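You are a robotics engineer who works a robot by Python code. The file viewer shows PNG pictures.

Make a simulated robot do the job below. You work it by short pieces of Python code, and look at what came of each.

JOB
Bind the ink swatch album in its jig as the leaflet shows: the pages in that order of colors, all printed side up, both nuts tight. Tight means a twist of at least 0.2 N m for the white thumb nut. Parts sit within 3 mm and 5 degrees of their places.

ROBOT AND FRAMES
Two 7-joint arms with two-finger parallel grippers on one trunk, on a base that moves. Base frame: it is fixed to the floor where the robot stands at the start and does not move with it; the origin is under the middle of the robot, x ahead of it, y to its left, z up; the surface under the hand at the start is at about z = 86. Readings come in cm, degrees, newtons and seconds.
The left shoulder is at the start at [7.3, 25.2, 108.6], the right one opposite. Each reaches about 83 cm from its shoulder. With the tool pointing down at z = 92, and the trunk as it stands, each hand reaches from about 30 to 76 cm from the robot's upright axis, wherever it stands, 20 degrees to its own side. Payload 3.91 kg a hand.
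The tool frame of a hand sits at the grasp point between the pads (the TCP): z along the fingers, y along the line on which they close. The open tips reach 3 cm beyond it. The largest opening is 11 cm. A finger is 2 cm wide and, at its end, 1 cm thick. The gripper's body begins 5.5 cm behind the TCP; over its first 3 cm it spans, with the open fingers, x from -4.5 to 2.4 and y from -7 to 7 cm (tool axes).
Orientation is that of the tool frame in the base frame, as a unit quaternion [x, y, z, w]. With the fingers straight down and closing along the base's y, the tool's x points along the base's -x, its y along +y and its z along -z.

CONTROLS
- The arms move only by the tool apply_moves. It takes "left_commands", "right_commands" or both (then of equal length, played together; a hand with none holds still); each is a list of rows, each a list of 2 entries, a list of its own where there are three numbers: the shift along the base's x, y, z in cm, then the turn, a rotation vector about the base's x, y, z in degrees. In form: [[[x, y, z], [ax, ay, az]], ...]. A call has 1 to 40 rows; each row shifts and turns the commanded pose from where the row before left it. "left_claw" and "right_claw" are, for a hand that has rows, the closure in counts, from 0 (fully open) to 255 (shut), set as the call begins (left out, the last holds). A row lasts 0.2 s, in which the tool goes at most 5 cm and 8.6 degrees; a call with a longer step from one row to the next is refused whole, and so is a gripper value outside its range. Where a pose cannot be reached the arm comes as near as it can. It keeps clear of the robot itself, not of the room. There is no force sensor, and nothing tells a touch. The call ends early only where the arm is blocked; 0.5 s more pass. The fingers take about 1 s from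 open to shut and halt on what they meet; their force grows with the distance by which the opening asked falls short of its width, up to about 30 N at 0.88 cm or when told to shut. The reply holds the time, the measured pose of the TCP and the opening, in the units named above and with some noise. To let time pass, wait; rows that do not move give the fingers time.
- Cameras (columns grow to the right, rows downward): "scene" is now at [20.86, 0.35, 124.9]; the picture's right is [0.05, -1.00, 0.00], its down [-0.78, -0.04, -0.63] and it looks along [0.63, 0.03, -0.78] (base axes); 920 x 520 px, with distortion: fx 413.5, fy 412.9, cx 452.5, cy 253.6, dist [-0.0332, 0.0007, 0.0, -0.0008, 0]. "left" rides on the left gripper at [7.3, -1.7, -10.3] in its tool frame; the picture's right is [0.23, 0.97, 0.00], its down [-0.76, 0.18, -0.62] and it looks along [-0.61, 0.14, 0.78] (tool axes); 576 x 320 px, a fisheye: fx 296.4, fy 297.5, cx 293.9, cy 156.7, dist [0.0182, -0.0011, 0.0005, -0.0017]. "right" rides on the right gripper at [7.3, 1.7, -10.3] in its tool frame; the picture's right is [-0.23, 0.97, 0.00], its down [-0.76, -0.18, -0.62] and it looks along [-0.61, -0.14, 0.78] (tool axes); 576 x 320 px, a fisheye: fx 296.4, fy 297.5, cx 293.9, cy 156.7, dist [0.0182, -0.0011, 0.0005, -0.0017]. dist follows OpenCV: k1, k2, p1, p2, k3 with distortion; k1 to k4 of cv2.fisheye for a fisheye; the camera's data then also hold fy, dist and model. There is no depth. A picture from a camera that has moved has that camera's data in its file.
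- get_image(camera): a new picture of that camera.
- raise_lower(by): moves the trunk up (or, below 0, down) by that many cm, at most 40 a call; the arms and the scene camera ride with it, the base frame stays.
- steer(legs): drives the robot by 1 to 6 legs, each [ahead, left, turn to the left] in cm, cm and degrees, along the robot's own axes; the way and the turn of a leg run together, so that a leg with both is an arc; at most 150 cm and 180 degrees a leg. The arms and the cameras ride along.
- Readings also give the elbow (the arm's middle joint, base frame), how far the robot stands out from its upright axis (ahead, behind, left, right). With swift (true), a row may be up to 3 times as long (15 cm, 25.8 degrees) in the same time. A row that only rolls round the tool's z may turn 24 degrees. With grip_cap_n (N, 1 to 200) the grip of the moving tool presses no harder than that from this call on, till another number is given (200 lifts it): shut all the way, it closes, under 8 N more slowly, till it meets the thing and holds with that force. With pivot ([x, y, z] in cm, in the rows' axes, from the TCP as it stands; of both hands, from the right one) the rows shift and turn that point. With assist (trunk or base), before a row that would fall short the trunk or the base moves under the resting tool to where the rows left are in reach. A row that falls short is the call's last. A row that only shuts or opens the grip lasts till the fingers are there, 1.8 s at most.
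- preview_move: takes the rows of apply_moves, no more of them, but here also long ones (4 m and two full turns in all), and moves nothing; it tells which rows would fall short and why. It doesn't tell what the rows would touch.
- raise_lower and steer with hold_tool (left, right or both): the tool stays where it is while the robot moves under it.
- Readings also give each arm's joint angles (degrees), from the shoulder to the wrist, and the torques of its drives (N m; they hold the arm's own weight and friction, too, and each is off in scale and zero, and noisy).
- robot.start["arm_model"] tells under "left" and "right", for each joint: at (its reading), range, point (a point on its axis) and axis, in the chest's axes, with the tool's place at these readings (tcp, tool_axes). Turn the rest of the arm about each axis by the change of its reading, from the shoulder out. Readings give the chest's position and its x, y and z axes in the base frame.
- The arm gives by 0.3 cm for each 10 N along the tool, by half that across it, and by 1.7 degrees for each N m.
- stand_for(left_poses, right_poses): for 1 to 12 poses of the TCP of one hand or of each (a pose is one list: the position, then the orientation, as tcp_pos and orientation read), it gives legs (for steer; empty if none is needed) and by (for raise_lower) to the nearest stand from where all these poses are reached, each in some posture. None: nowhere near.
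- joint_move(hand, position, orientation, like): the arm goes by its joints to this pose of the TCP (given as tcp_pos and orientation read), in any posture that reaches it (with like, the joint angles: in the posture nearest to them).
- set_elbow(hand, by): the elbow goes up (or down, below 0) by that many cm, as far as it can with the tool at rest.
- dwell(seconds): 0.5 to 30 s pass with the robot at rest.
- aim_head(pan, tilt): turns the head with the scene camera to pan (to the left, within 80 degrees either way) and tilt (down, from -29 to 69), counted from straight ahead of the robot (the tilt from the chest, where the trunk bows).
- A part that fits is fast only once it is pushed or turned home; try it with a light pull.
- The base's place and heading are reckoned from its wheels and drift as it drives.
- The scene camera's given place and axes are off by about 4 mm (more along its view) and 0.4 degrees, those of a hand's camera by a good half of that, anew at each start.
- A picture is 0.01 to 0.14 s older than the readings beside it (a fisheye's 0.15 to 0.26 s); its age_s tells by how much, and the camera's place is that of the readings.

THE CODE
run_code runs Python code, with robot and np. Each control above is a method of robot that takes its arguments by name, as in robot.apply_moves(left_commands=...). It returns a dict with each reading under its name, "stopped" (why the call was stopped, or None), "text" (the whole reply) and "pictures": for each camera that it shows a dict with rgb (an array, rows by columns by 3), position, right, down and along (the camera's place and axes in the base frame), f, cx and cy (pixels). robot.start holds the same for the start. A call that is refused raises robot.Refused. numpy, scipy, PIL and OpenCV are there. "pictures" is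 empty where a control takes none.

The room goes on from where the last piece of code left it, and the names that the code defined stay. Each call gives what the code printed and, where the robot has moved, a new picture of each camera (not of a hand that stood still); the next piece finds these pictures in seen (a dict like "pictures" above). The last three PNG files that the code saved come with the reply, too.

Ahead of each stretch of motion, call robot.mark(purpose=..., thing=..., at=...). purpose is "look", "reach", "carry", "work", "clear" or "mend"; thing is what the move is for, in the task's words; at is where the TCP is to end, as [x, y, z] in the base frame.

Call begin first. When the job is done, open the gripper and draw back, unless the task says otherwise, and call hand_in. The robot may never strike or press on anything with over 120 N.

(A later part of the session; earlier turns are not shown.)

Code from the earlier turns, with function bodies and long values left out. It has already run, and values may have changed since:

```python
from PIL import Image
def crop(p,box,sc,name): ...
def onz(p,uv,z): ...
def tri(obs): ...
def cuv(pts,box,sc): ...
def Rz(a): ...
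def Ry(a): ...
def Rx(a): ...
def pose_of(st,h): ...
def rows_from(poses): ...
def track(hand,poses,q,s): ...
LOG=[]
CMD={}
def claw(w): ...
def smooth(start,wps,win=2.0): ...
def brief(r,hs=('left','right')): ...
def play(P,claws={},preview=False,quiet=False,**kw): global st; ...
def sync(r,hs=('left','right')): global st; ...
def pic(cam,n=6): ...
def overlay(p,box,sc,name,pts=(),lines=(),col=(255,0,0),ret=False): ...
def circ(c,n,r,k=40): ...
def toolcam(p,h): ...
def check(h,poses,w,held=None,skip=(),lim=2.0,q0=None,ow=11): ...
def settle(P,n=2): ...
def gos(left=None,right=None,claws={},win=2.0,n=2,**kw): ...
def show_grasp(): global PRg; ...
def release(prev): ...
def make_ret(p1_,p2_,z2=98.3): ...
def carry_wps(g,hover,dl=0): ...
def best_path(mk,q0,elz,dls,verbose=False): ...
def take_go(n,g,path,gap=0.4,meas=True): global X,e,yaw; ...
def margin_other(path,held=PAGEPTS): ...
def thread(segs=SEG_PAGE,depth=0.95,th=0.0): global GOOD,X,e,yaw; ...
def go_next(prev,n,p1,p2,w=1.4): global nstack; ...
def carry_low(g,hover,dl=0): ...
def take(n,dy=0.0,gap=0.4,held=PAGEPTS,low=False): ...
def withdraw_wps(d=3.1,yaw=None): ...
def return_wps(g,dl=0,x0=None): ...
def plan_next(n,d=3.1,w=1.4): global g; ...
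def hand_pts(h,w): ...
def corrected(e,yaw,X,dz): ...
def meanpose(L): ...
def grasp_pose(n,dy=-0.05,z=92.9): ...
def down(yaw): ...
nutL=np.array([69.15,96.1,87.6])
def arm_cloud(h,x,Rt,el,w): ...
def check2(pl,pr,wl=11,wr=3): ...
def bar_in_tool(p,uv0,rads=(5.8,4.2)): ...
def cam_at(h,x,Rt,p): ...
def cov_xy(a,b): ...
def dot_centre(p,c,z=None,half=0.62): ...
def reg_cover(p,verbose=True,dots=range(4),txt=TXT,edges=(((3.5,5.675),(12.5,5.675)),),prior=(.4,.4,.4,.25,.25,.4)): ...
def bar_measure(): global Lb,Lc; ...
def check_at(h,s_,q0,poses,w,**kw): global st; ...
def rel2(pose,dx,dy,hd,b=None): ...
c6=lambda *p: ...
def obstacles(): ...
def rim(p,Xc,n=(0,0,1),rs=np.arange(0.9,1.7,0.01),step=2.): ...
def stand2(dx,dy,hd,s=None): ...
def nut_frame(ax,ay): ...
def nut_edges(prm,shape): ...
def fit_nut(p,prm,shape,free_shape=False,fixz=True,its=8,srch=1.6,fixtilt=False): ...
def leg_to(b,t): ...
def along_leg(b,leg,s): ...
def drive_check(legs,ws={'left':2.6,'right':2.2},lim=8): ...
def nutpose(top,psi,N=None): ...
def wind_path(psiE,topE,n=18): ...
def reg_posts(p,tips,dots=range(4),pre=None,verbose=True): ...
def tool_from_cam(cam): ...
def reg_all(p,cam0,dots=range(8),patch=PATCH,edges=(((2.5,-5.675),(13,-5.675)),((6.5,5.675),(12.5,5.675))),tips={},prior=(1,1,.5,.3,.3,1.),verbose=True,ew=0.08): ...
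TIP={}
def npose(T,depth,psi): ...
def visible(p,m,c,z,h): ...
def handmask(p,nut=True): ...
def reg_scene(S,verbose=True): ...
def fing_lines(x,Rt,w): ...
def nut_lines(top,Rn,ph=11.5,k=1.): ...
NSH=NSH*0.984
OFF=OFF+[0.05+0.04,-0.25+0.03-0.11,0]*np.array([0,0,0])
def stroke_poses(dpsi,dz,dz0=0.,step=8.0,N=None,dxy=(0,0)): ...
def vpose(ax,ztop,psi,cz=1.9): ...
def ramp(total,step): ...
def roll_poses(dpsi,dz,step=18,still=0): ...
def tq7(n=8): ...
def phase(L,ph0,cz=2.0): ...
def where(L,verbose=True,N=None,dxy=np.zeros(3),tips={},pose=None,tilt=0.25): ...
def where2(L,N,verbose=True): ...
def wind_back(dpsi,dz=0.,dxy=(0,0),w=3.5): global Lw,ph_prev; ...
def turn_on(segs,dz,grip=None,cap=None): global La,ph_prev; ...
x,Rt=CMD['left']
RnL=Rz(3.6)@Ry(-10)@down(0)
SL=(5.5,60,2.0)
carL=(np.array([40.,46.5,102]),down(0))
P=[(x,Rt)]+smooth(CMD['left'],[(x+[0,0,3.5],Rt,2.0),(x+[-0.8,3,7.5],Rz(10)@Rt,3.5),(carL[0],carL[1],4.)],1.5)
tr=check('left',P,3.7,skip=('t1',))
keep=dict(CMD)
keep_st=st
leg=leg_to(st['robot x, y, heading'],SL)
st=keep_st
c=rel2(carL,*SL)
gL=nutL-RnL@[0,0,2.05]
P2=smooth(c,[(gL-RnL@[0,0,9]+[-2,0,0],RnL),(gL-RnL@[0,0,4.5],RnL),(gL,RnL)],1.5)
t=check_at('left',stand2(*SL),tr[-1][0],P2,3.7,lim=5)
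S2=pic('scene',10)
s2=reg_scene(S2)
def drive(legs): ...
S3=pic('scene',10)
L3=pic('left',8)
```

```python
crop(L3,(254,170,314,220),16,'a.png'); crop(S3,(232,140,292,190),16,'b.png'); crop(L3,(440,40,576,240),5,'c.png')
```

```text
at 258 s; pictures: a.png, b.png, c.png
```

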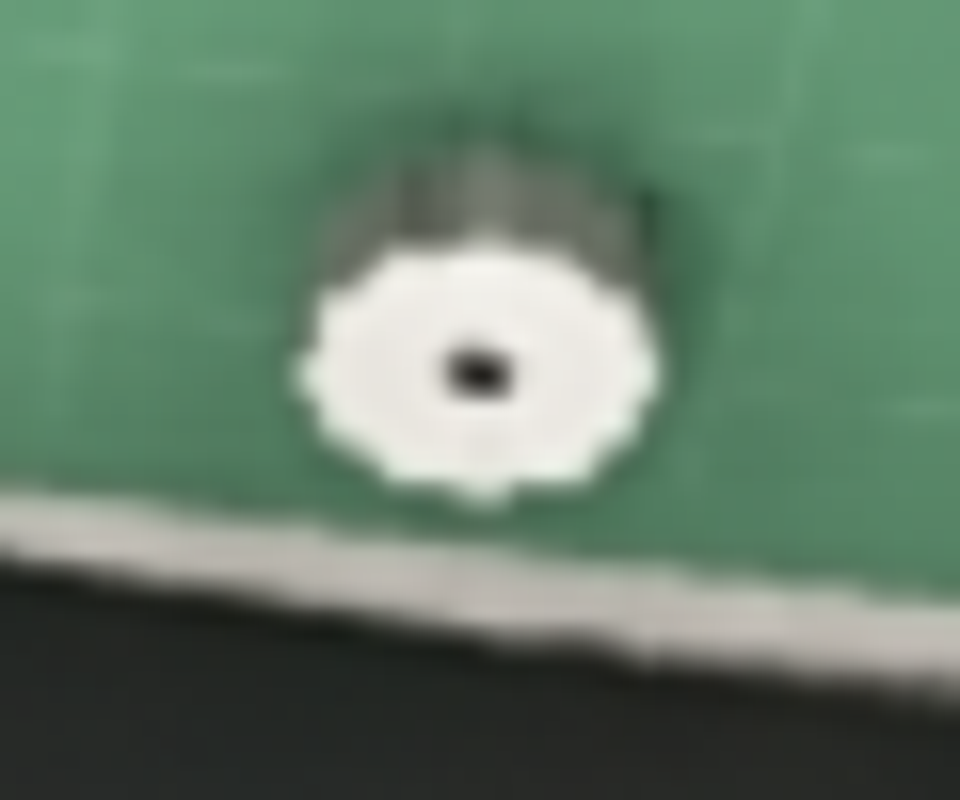

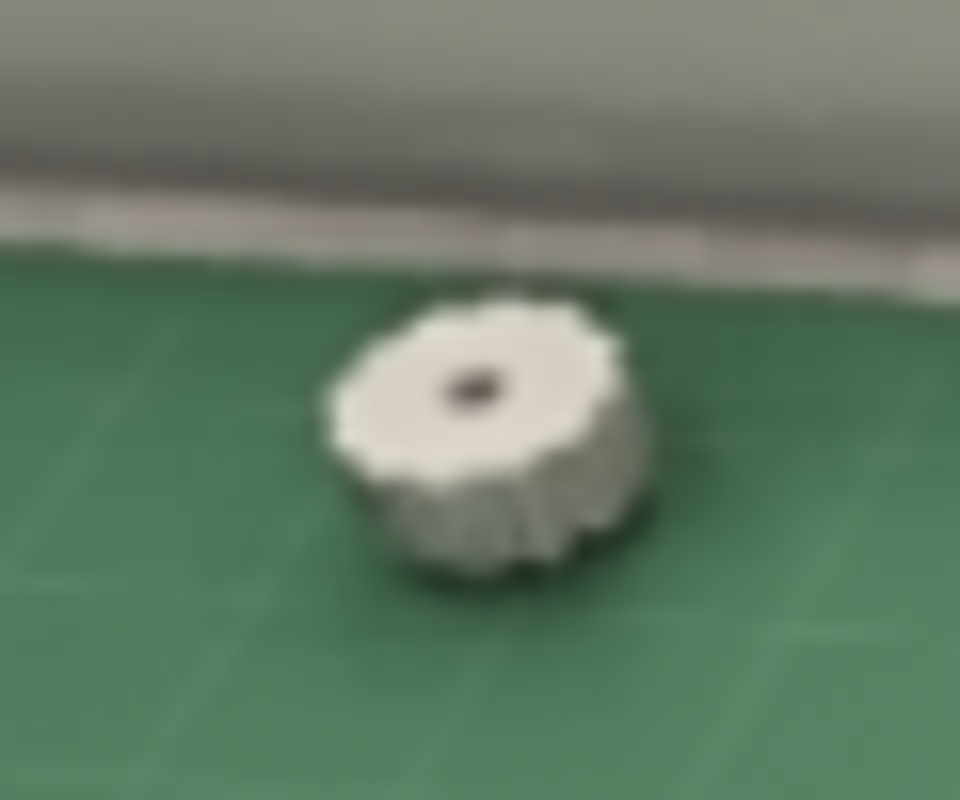

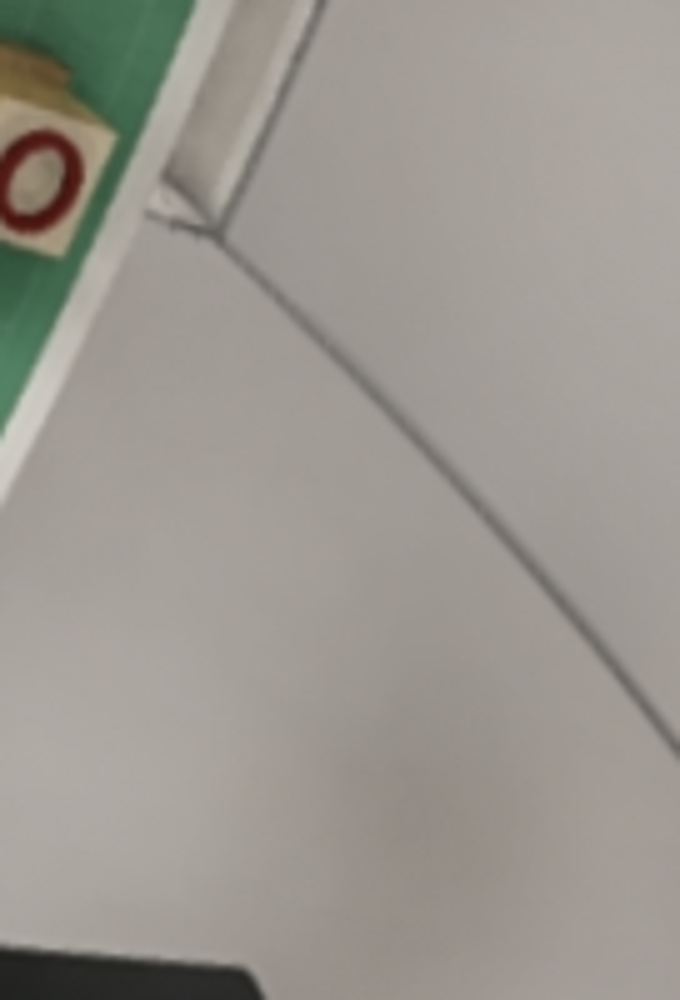

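```python
uL=cuv((480,374),(254,170),16); uS=cuv((475,388),(232,140),16)
pL3=cam_at('left',CMD['left'][0]-[0,0,0.3],CMD['left'][1],L3)
print(tri([(pL3,uL),(S3,uS)]))
for z in (87.4,87.6): print(z,onz(pL3,uL,z),onz(S3,uS,z), 'mat edge',onz(pL3,cuv((480,548),(254,170),16),z-1.5),onz(S3,cuv((480,272),(232,140),16),z-1.5),'table edge',onz(S3,cuv((480,205),(232,140),16),z-1.6))
ex=[onz(S3,cuv(u,(232,140),16),86.05) for u in ((0,178),(960,240))]; print(ex,np.degrees(np.arctan2(ex[1][0]-ex[0][0],ex[0][1]-ex[1][1])))
for z in (8,10): print('room corner',onz(pL3,cuv((218,237),(440,40),5),z))
```

```text
(array([69.01, 95.94, 87.53]), [array([-0.2,  0.7]), array([-0.1,  0.6])])
87.4 [69.02 95.97 87.4 ] [69.29 96.11 87.4 ] mat edge [72.48 96.73 85.9 ] [72.68 98.36 85.9 ] table edge [73.8  98.97 85.8 ]
87.6 [68.82 95.93 87.6 ] [69.06 95.92 87.6 ] mat edge [72.26 96.68 86.1 ] [72.44 98.17 86.1 ] table edge [73.55 98.77 86.  ]
[array([ 73.13, 103.65,  86.05]), array([73.74, 93.83, 86.05])] 3.501668740635357
room corner [ 67.39 181.04   8.  ]
room corner [ 66.95 179.31  10.  ]
at 258 s; pictures: none, as the robot has not moved
```

```python
RnL=Rz(3.5)@Ry(-8)@down(0); nL=np.array([68.95,95.95,87.5]); gL=nL+[0,0,0.3]-RnL@[0,0,2.1]
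P=smooth(CMD['left'],[(gL-RnL@[0,0,7]+[-3,-0.3,0],RnL,3.5),(gL-RnL@[0,0,3.5]+[-0.3,0,0],RnL,2.0),(gL,RnL,1.0)],1.5)
tr=check('left',P,3.7,lim=3)
robot.mark(purpose='reach',thing='white thumb nut (at the back left)',at=[float(v) for v in gL])
play(settle({'left':P},2))
L4=pic('left',8); crop(L4,(230,60,370,200),7,'a.png')
best=min([fit_nut(toolcam(L4,'left'),[0,0,2.1,0,8,ph],NSH,fixz=False,srch=s_) for ph in (0,10,20) for s_ in (1.6,3)],key=lambda r:r[2]); print(best)
overlay(toolcam(L4,'left'),(255,75,340,155),10,'b.png',lines=nut_edges(best[0],NSH))
```

```text
rows 12 near: {('body', 'wall'): (0.96, 12.0), ('wrist', 'wall'): (2.4, 12.0), ('flange', 'wall'): (2.49, 12.0), ('fing', 'table'): (0.67, 12.0)}
  q end [ 128.   44. -102.   73.  -87.   78. -151.] min|j6| 78 maxerr 0.00
t 260.8 stopped None base [5.39, 58.51, 2.4] chest [11.51, 58.64, 109.19]
  left [68.79 96.08 89.67] w 3.69 err [ 0.13  0.15 -0.21] [ 0.47 -0.13 -0.36] 
    q [127.9, 44.3, -101.6, 72.5, -87.5, 78.1, -151.2] tq [21.11, -0.19, 8.18, -0.58, 0.04, -0.17, 0.08] elb [37.12, 106.2, 110.63]
   ["left joints allow a turn about the tool's z of: [20.0, -320.0]"]
(array([ 0.02,  0.05,  2.04, -1.04,  9.34, 19.52]), array([1.27, 0.05, 0.93]), np.float64(0.3355276084756506))
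at 261 s; pictures: scene, left, a.png, b.png
```

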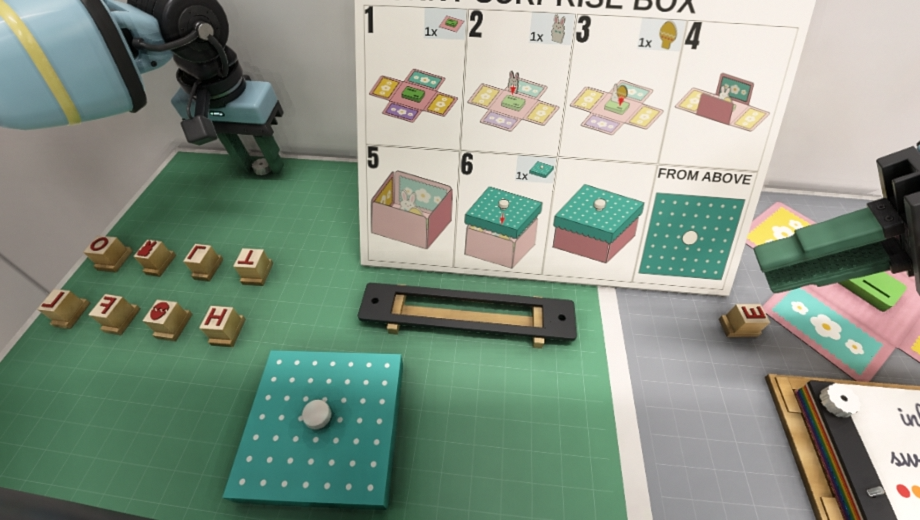

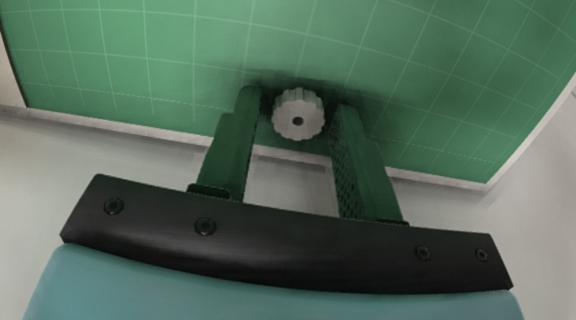

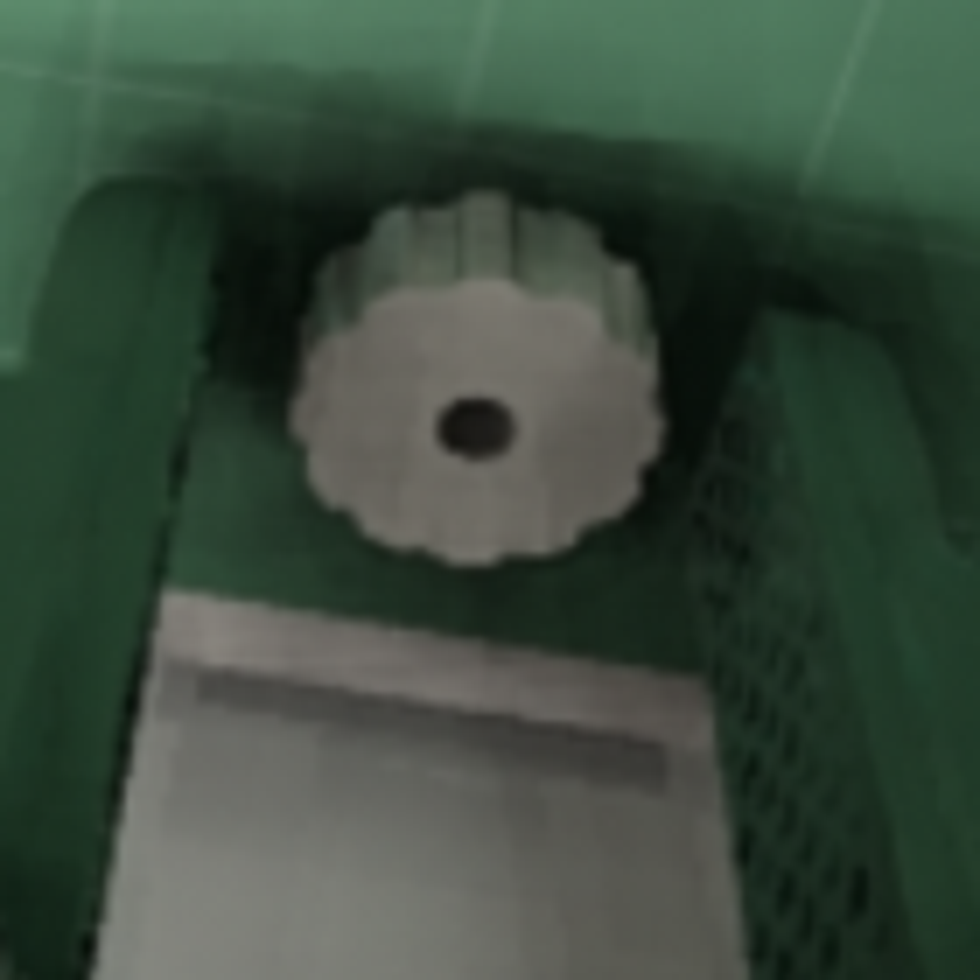

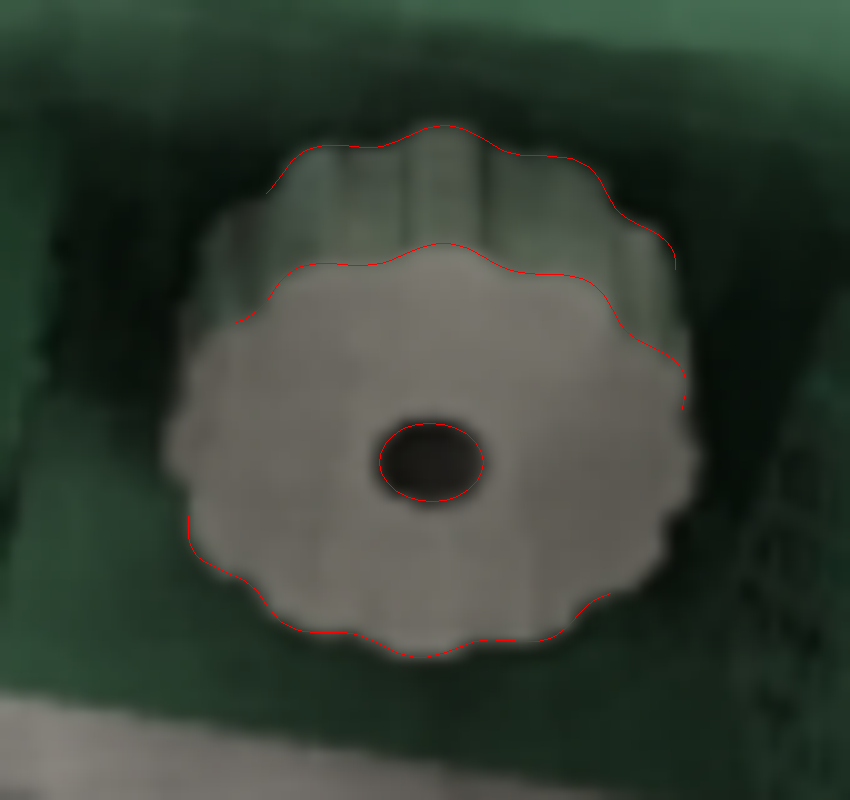

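```python
x,Rt=CMD['left']; car2=(np.array([51.,89.,102]),down(95))
P=[(x,Rt)]+smooth(CMD['left'],[(x-Rt@[0,0,3.5]+[-0.3,0,0],Rt,1.8),(np.array([62.5,94.5,98.]),Rz(5)@Rt,3.5),(np.array([57.,92.,101.]),down(45),3.5,12),(car2[0],car2[1],3.5,12)],1.5)
tr=check('left',P,2.5,lim=5); print(max(np.linalg.norm(r_[1]) for r_ in rows_from(P)))
robot.mark(purpose='reach',thing='white thumb nut (at the back left)',at=[float(v) for v in x])
play({'left':[CMD['left']]*3},{'left':255},grip_cap_n=200,quiet=True); print(st['left_gripper_width'])
if 2.2<st['left_gripper_width']<2.8:
    robot.mark(purpose='carry',thing='white thumb nut (second)',at=[37.5,30.0,93.5])
    play(settle({'left':P[1:]},1),swift=True)
L5=pic('left',10)
best=min([fit_nut(toolcam(L5,'left'),[0,0,2.05,0,9,ph],NSH,fixz=False,srch=s_) for ph in (0,10,20) for s_ in (1.6,3)],key=lambda r:r[2]); print(best)
overlay(toolcam(L5,'left'),(255,75,340,155),10,'b.png',lines=nut_edges(best[0],NSH))
```

```text
rows 15 near: {('body', 'wall'): (0.96, 1.0), ('flange', 'wall'): (2.49, 0.0), ('fing', 'table'): (0.67, 1.0), ('fing', 'wall'): (3.24, 0.0), ('wrist', 'wall'): (2.4, 1.0)}
  q end [ 148.   57. -101.  111.  -72.   96.  -34.] min|j6| 78 maxerr 0.00
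11.13945625054834
2.39
t 265.0 stopped None base [5.39, 58.51, 2.4] chest [11.52, 58.64, 109.19]
  left [ 51.17  89.03 101.71] w 2.39 err [ 0.17  0.03 -0.29] [ 0.24  0.09 -0.7 ] 
    q [148.1, 57.0, -101.8, 111.0, -72.5, 95.5, -34.6] tq [14.8, -3.78, 8.18, -2.07, 0.06, -0.12, 0.02] elb [29.59, 111.25, 117.08]
   ["left joints allow a turn about the tool's z of: [140.0, -210.0]"]
(array([ 0.03, -0.03,  2.05, -1.47,  9.63, 19.44]), array([1.27, 0.05, 0.93]), np.float64(0.35775763466883365))
at 265 s; pictures: scene, left, b.png
```

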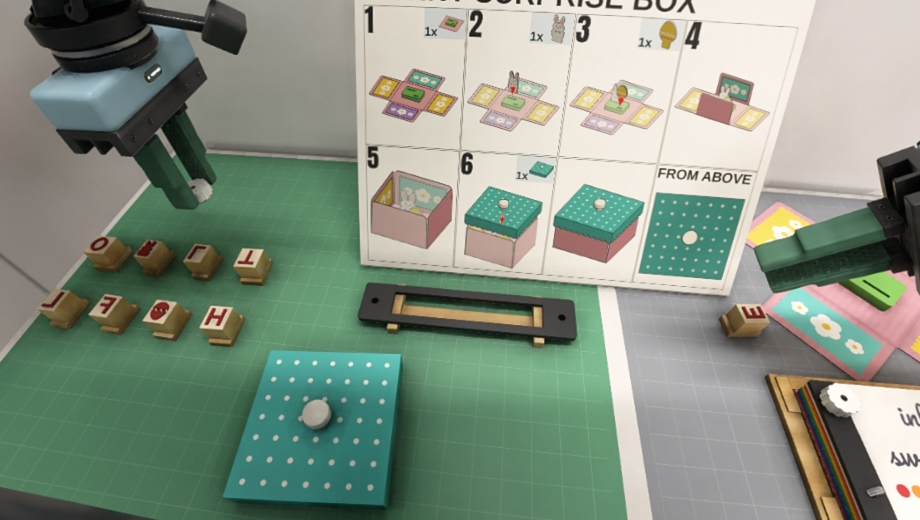

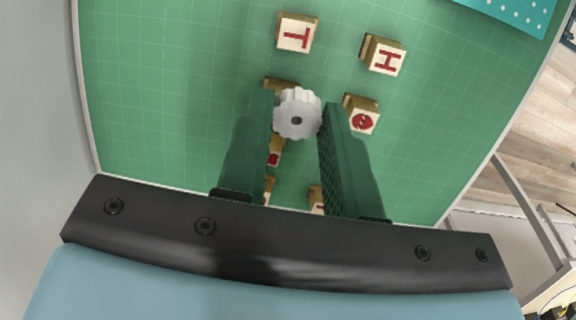

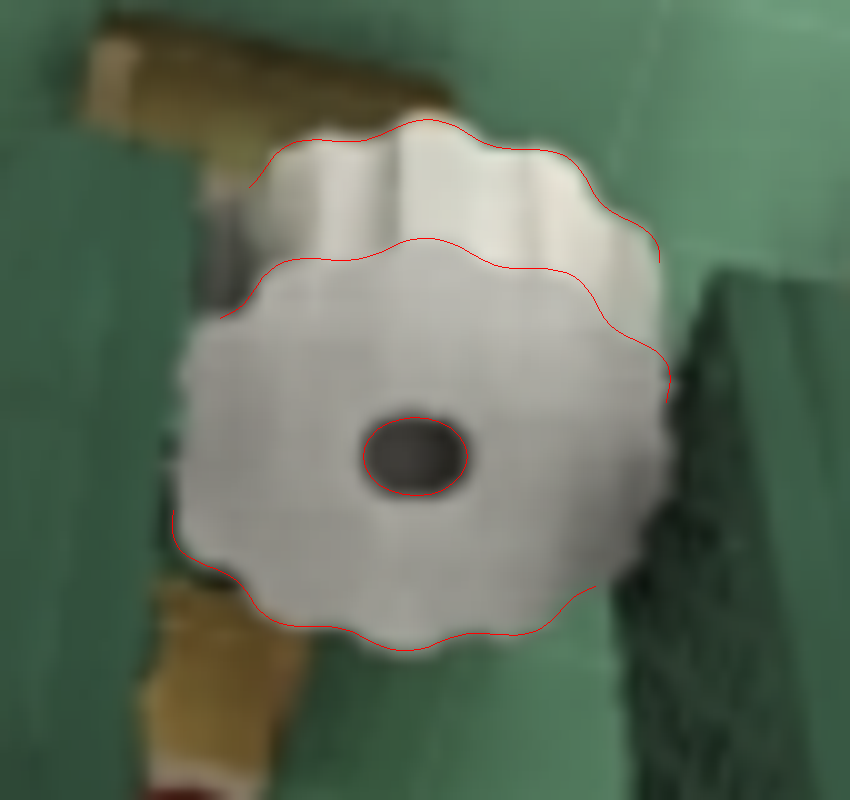

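```python
NUT=dict(c=np.array([0.03,-0.03,2.05]),M=nut_frame(-0.4,8.3))
leg=leg_to(st['robot x, y, heading'],(-9,20,2.4)); print(leg); drive_check([leg],ws={'left':2.4,'right':2.2},lim=9)
robot.mark(purpose='carry',thing='white thumb nut (second)',at=[37.5,30.0,93.5])
r=drive([leg])
S4=pic('scene',10); s4=reg_scene(S4)
overlay(S4,(300,180,620,400),4,'a.png',pts=np.array([TIP['t0'],[44.44,30.37,90.75]]))
```

```text
[-16.0, -37.9, 0.0]
end [-9.  20.   2.4] {('right', 'stamp'): (7.5, 0.1), ('right', 'stack'): (7.9, 0.55), ('right', 't1'): (7.0, 0.2)}
t 268.9 stopped None base [-8.61, 21.21, 2.3] chest [-3.03, 21.66, 109.26]
  left [ 36.5   52.11 101.82] w 2.39 err [0. 0. 0.] [0. 0. 0.] 
    q [148.1, 57.1, -101.7, 111.1, -72.5, 95.5, -34.6] tq [14.96, -3.19, 8.17, -1.92, 0.13, -0.08, 0.04] elb [15.1, 74.01, 116.81]
  right [ 36.19  -0.   100.58] w 2.19 err [0. 0. 0.] [0. 0. 0.] 
    q [168.6, 68.1, -137.1, 117.6, -33.6, 52.5, 25.7] tq [10.22, -7.73, 7.93, -1.34, 0.71, -0.25, 0.15] elb [12.5, -33.09, 117.31]
left carried cmd [ 37.05  51.62 102.  ] read [ 36.5   52.11 101.82]
right carried cmd [ 36.65  -0.36 100.59] read [ 36.19  -0.   100.58]
scene reg [0.29, 0.02, -0.16, -0.06, 0.09, -0.27] 11 rms 0.04
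at 269 s; pictures: scene, right, left, a.png
```

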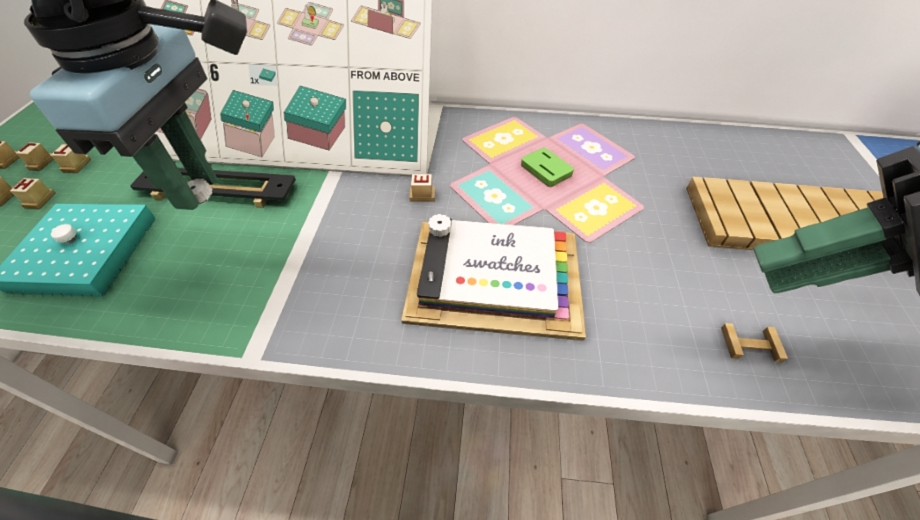

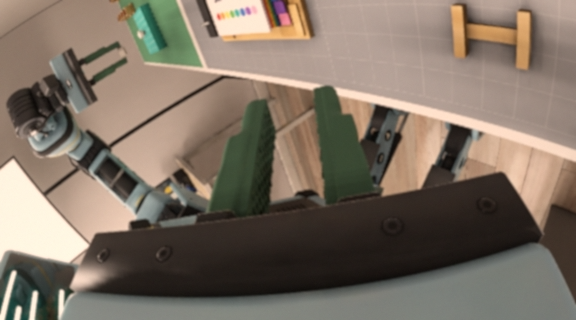

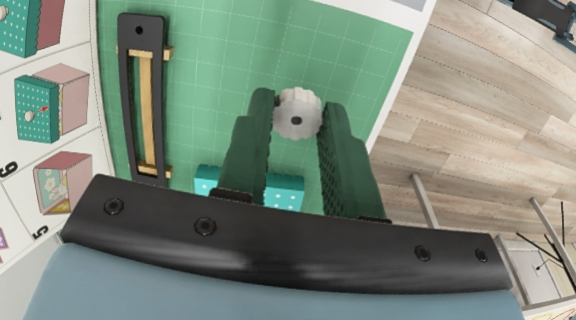

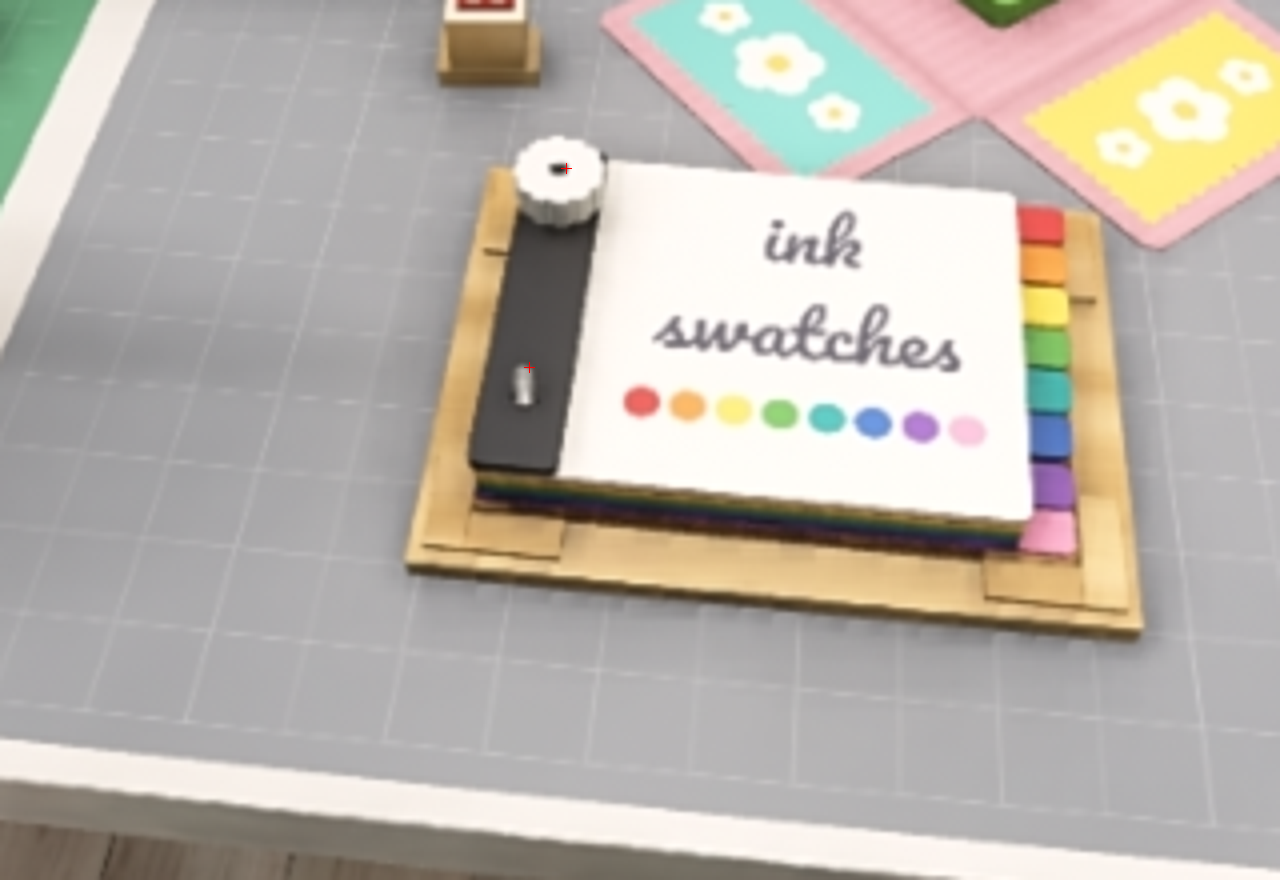

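```python
CMD['left']=(pose_of(st,'left')[0]+[0.08,-0.02,0.22],CMD['left'][1]); CMD['right']=pose_of(st,'right')
T0=np.array([37.5,29.96,90.48]); x,Rt=CMD['left']; psi0=np.degrees(np.arctan2(-Rt[1,0],-Rt[0,0])); print(psi0)
for psiE in (225,235,245):
    P=wind_path(psiE,np.r_[T0[:2],94.7]+OFF+[0.06,-0.07,0],n=14); tr=track('left',P,np.array(st['left_joint angles']),st)
    P2=[nutpose(np.r_[T0[:2],91.3]+OFF,ps) for ps in np.arange(psiE,psiE-313,-8)]
    t2=track('left',[P[-1]]+P2,tr[-1][0],st); print(psiE,tr[-1][0].round(0),t2[1][0].round(0),t2[-1][0].round(0),max(t[1] for t in t2))
```

```text
94.90000000000003
225 [ 150.   23. -114.  102.  -57.   72.  110.] [ 147.   23. -116.  103.  -60.   68.  111.] [ 127.   30.  -89.  109.  -83.   83. -172.] 9.783072864621309
235 [ 151.   24. -115.  103.  -57.   69.  120.] [ 149.   23. -117.  104.  -60.   66.  121.] [ 130.   30.  -93.  110.  -83.   80. -172.] 4.176695089088727
245 [ 153.   24. -116.  104.  -57.   67.  130.] [ 150.   24. -118.  105.  -61.   63.  131.] [ 131.   30.  -95.  111.  -83.   79. -169.] 4.155489645632579e-07
at 269 s; pictures: none, as the robot has not moved
```

```python
psiE=268; P=wind_path(psiE,np.r_[T0[:2],94.7]+OFF+[0.06,-0.07,0],n=17); tr=check('left',P,2.4,lim=4)
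pr=[CMD['right']]*2; _=check2(P,pr,2.4,2.2); print(max(np.linalg.norm(r_[1]) for r_ in rows_from(P)))
robot.mark(purpose='carry',thing='white thumb nut (second)',at=[float(v) for v in nutpose(np.r_[T0[:2],91.15]+OFF,psiE)[0]])
play(settle({'left':P},2),swift=True)
Lh=pic('left',10); Sh=pic('scene',8)
ch,xh,Rh=where(Lh)
ls=[circ(TIP['t0'],(0,0,1),0.14),circ(np.r_[TIP['t0'][:2],89.3],(0,0,1),0.25),circ([44.44,30.37,90.75],(0,0,1),0.25)]
overlay(ch,(0,0,576,320),2,'a.png',lines=ls); overlay(ch,(255,45,340,155),8,'b.png',lines=ls)
print(fit_nut(toolcam(Lh,'left'),[0.03,-0.03,2.05,0,9,19.4],NSH,fixz=False))
```

```text
rows 17 near: {('fing', 't0'): (3.88, 17.0)}
  q end [ 157.   24. -120.  107.  -58.   62.  153.] min|j6| 62 maxerr 0.00
arm gap [41. 40. 40. 39. 38. 35. 33. 31. 30. 28. 27. 26. 25. 25. 24. 24. 23. 24.]
12.735845872733469
t 272.7 stopped None base [-8.62, 21.19, 2.3] chest [-3.02, 21.5, 109.49]
  left [37.73 30.15 96.77] w 2.39 err [ 0.06 -0.14 -0.29] [-0.21 -0.01 -0.3 ] 
    q [152.9, 25.2, -116.4, 107.1, -61.1, 64.0, 155.0] tq [18.07, 1.03, 7.78, -2.68, 0.2, -0.19, 0.01] elb [23.89, 59.85, 123.78]
   ["left joints allow a turn about the tool's z of: [330.0, -30.0]"]
dev [0.22, -0.19, 0.0, -0.07, -0.0, -0.39] dots 3 all 6 rms px 0.07 | nut top [37.77 29.69 94.7 ] axis [0.0, -0.001, -1.0]
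(array([-0.06, -0.02,  2.23, -0.83,  9.22, 20.29]), array([1.27, 0.05, 0.93]), np.float64(0.38880450989506227))
at 273 s; pictures: scene, left, a.png, b.png
```

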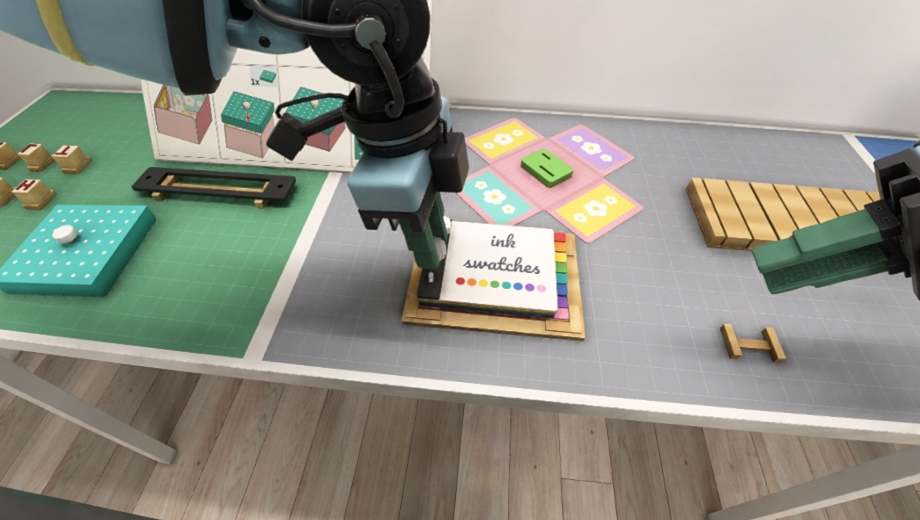

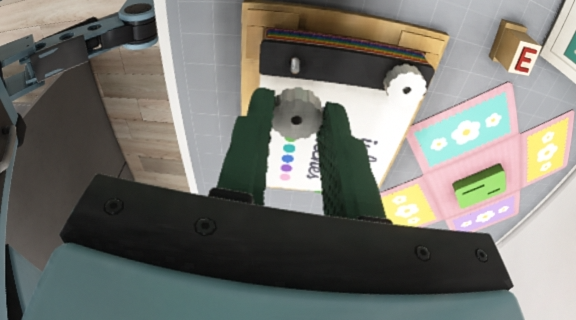

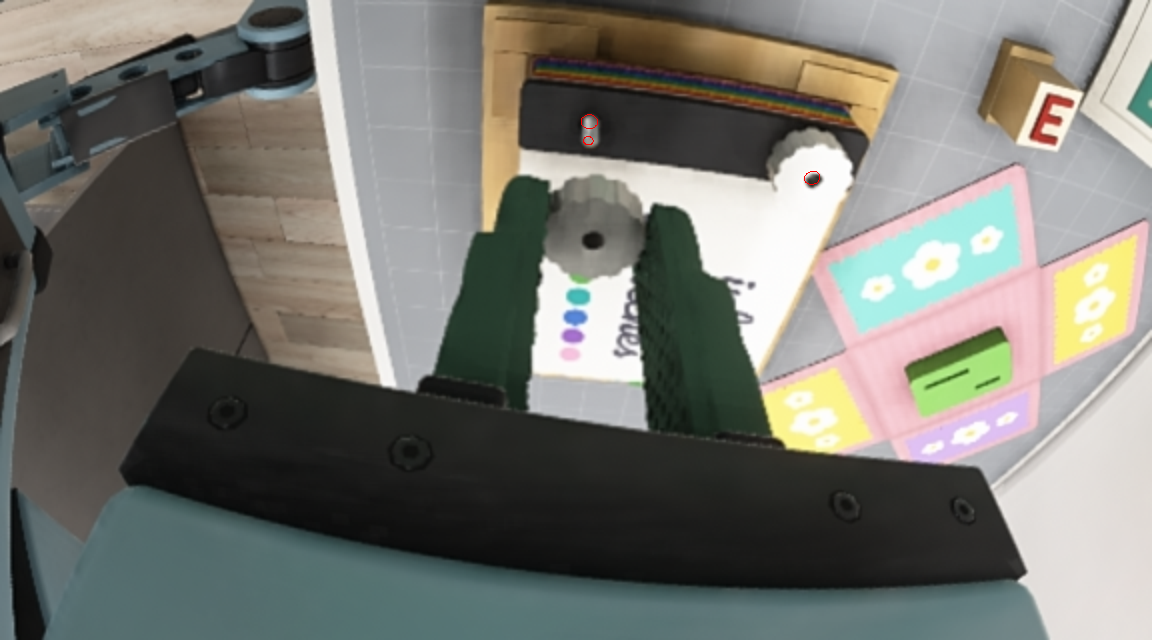

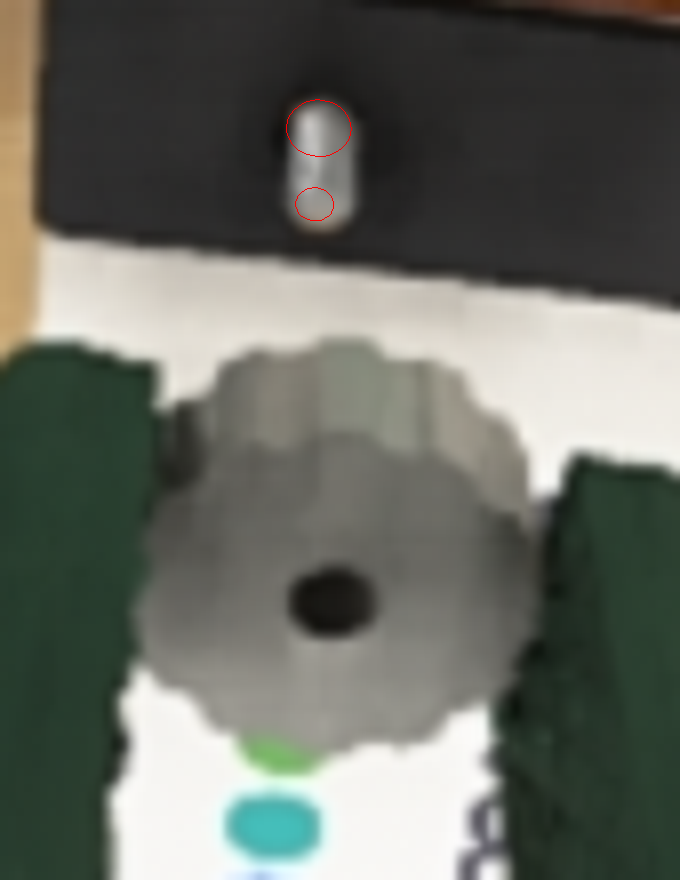

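```python
sh=reg_scene(Sh); ims=[]
for c_ in ([0.03,-0.03,2.05],[-0.06,-0.02,2.22]):
    ims.append(overlay(sh,(415,232,455,288),16,'',lines=nut_lines(xh+Rh@np.array(c_),Rh@NUT['M'],ph=19.6,k=0.984)+[circ(np.r_[TIP['t0'][:2],89.3],(0,0,1),0.25),circ(TIP['t0'],(0,0,1),0.2)],ret=True))
ims.append(np.array(Image.fromarray(Sh['rgb']).crop((415,232,455,288)).resize((640,896),Image.BICUBIC)))
Image.fromarray(np.hstack(ims)).save('a.png')
```

```text
scene reg [0.33, 0.03, -0.21, -0.06, 0.08, -0.26] 11 rms 0.03
at 273 s; pictures: a.png
```

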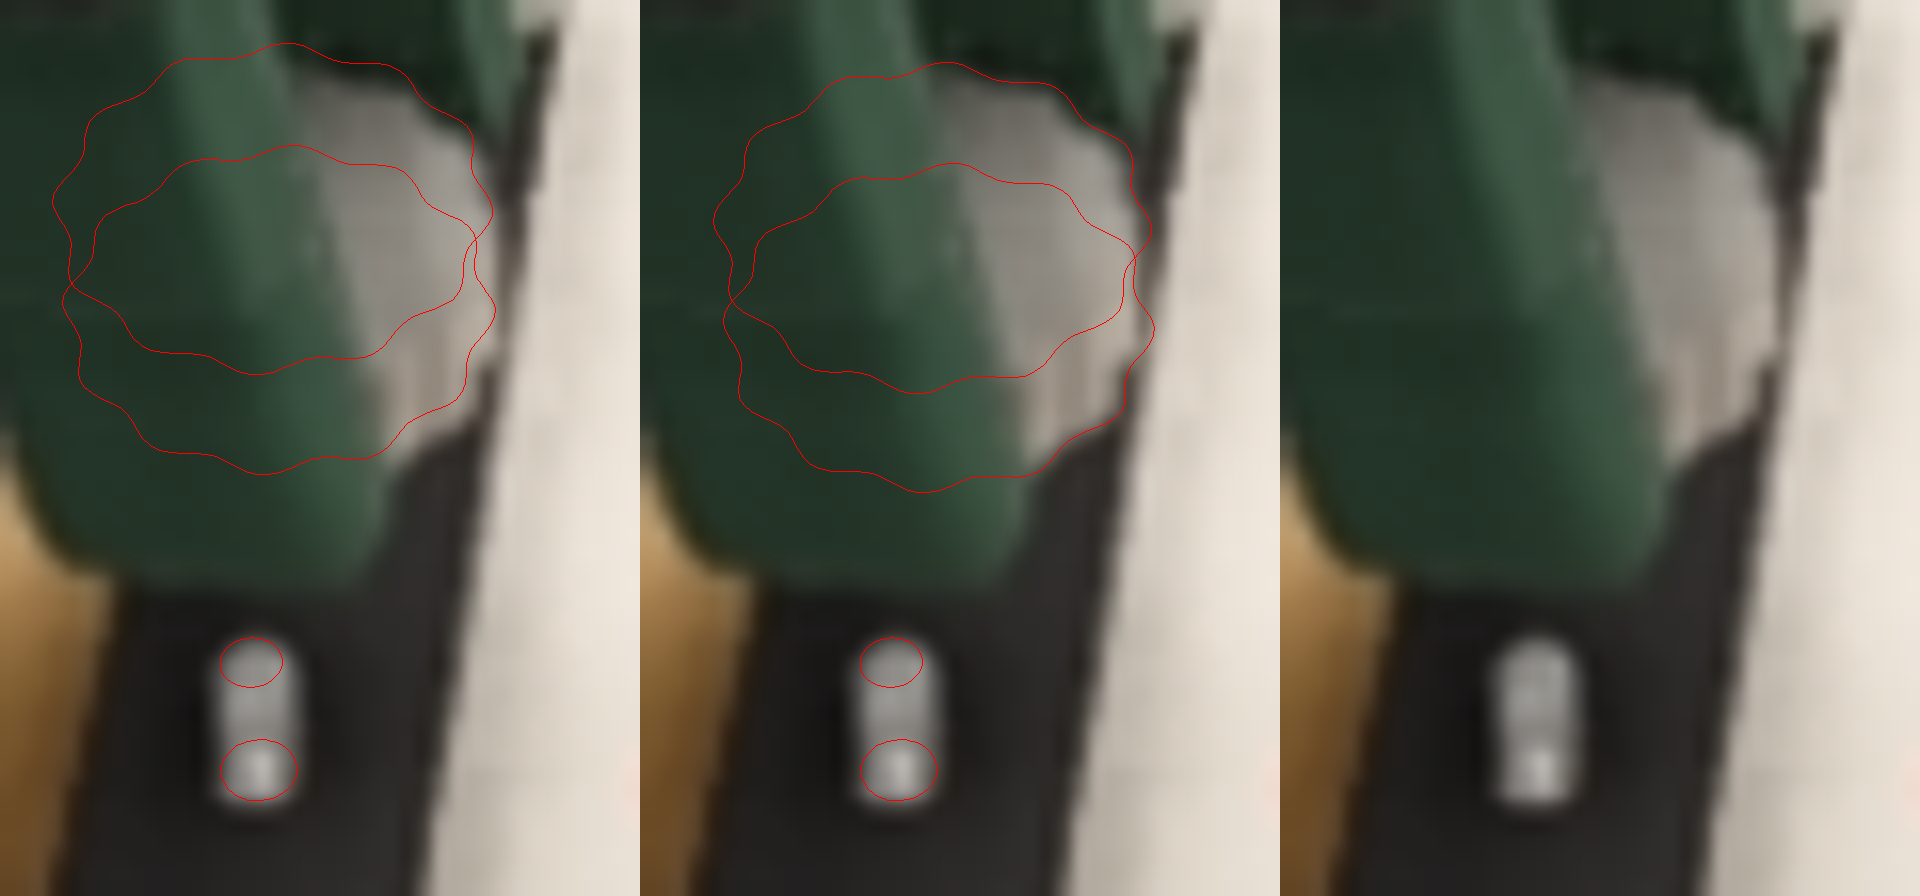

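```python
NUT=dict(c=np.array([-0.01,-0.03,2.12]),M=NUT['M'])
x,Rt=CMD['left']; d=np.array([-0.19,0.29,0]); a=x+d+[0,0,-1.9]; b=x+d+[0,0,-2.8]
OFF=OFF+np.array([-0.22+0.05,0.19,0])
robot.mark(purpose='carry',thing='white thumb nut (second)',at=[float(v) for v in b+[0,0,-0.7]])
gos(left=[(a,Rt,1.0),(b,Rt,0.5)],win=1.2)
Ld=pic('left',10); Sd=pic('scene',8); cd,xd,Rd=where(Ld)
print(fit_nut(toolcam(Ld,'left'),[0.03,-0.03,2.05,0,9,19.4],NSH,fixz=False))
sd=reg_scene(Sd)
if xd is not None: overlay(sd,(412,245,452,295),16,'a.png',lines=nut_lines(xd+Rd@NUT['c'],Rd@NUT['M'],ph=19.6,k=0.984)+[circ(np.r_[TIP['t0'][:2],89.3],(0,0,1),0.25)])
overlay(cd,(0,0,576,320),2,'b.png',lines=ls)
```

```text
t 274.4 stopped None base [-8.62, 21.19, 2.3] chest [-3.02, 21.5, 109.49]
  left [37.48 30.49 94.13] w 2.39 err [ 0.   -0.09 -0.13] [-0.37  0.15 -0.48] 
    q [150.6, 25.3, -118.3, 108.5, -64.3, 61.0, 156.1] tq [18.38, 0.2, 7.72, -2.48, 0.17, -0.17, 0.08] elb [25.14, 59.89, 122.83]
   ["left joints allow a turn about the tool's z of: [330.0, -30.0]"]
dev [0.11, -0.01, -0.04, -0.28, -0.08, -0.1] dots 4 all 7 rms px 0.08 | nut top [37.65 29.92 91.8 ] axis [0.001, -0.005, -1.0]
(array([ 0.04, -0.03,  2.07, -1.43,  9.98, 20.44]), array([1.27, 0.05, 0.93]), np.float64(0.3482464890583344))
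scene reg [0.34, 0.02, -0.21, -0.05, 0.09, -0.24] 11 rms 0.03
at 274 s; pictures: scene, left, a.png, b.png
```

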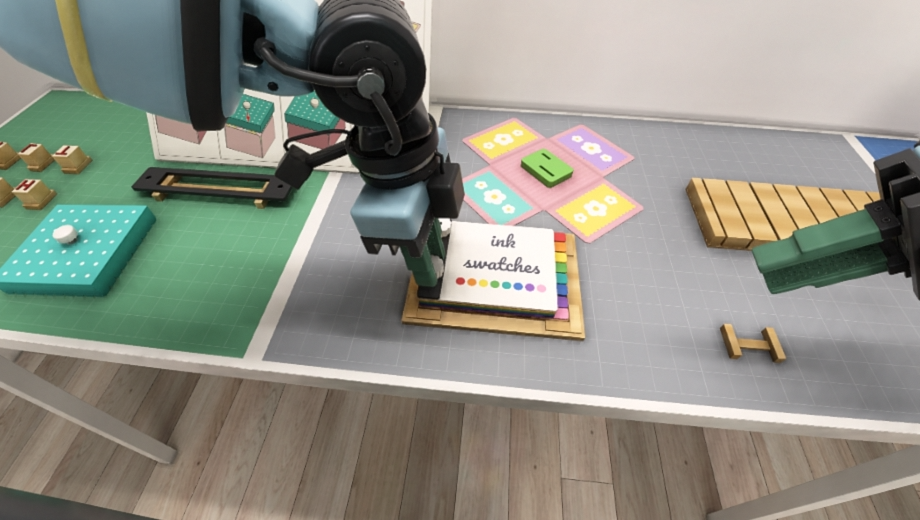

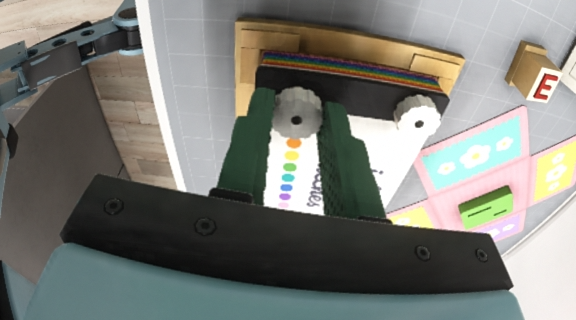

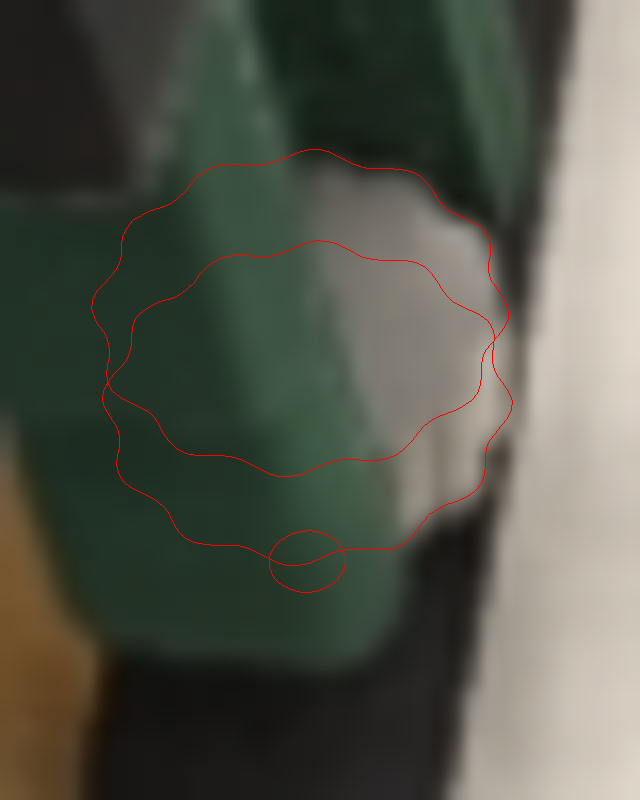

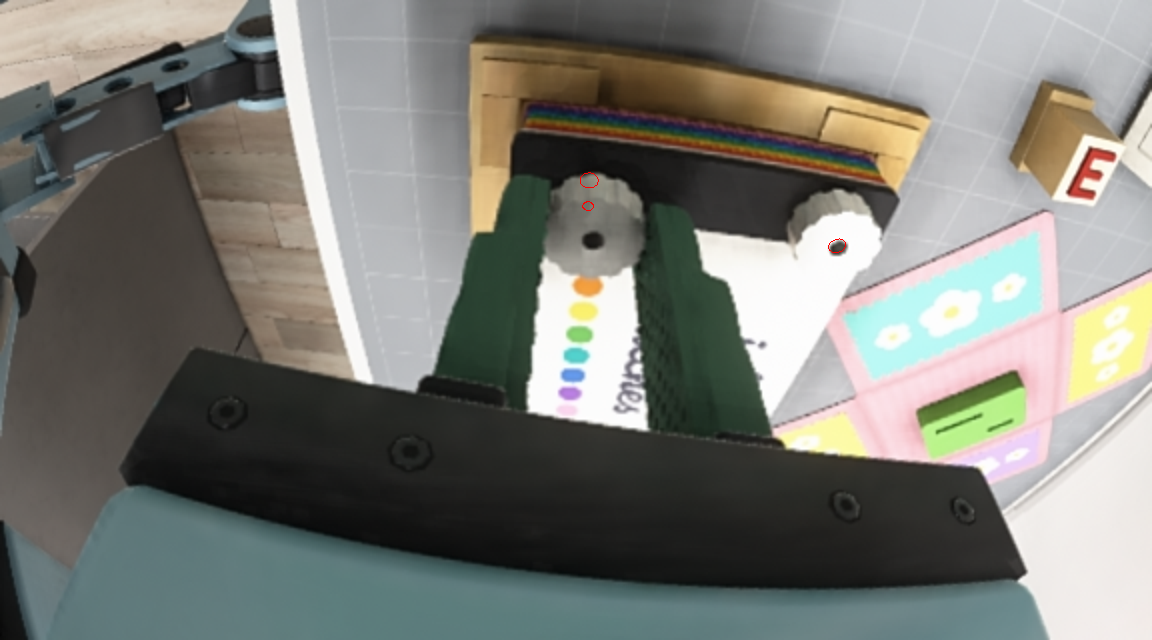

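```python
x,Rt=CMD['left']; a=x+[-0.09,0.03,-0.12]; b=a+[0,0,-0.68]
robot.mark(purpose='carry',thing='white thumb nut (second)',at=[float(v) for v in b])
gos(left=[(a,Rt,0.2),(b,Rt,0.25)],win=0.8)
Le=pic('left',10); ce,xe,Re=where(Le)
print(fit_nut(toolcam(Le,'left'),[0.03,-0.03,2.05,0,9,19.4],NSH,fixz=False))
```

```text
t 275.9 stopped None base [-8.62, 21.19, 2.3] chest [-3.07, 21.47, 109.49]
  left [37.38 30.61 93.29] w 2.39 err [-0.01  0.   -0.17] [-0.37 -0.02 -0.47] 
    q [150.1, 25.3, -118.9, 109.0, -65.3, 60.1, 156.5] tq [16.48, 0.85, 5.78, -2.68, -0.31, 0.15, 0.14] elb [24.84, 59.78, 122.37]
   ["left joints allow a turn about the tool's z of: [330.0, -30.0]"]
dev [0.09, 0.02, 0.13, -0.15, -0.09, -0.26] dots 3 all 6 rms px 0.06 | nut top [37.53 29.99 91.17] axis [0.002, -0.003, -1.0]
(array([ 0.05, -0.04,  2.03, -1.11, 10.46, 20.25]), array([1.27, 0.05, 0.93]), np.float64(0.3423265768560192))
at 276 s; pictures: scene, left
```

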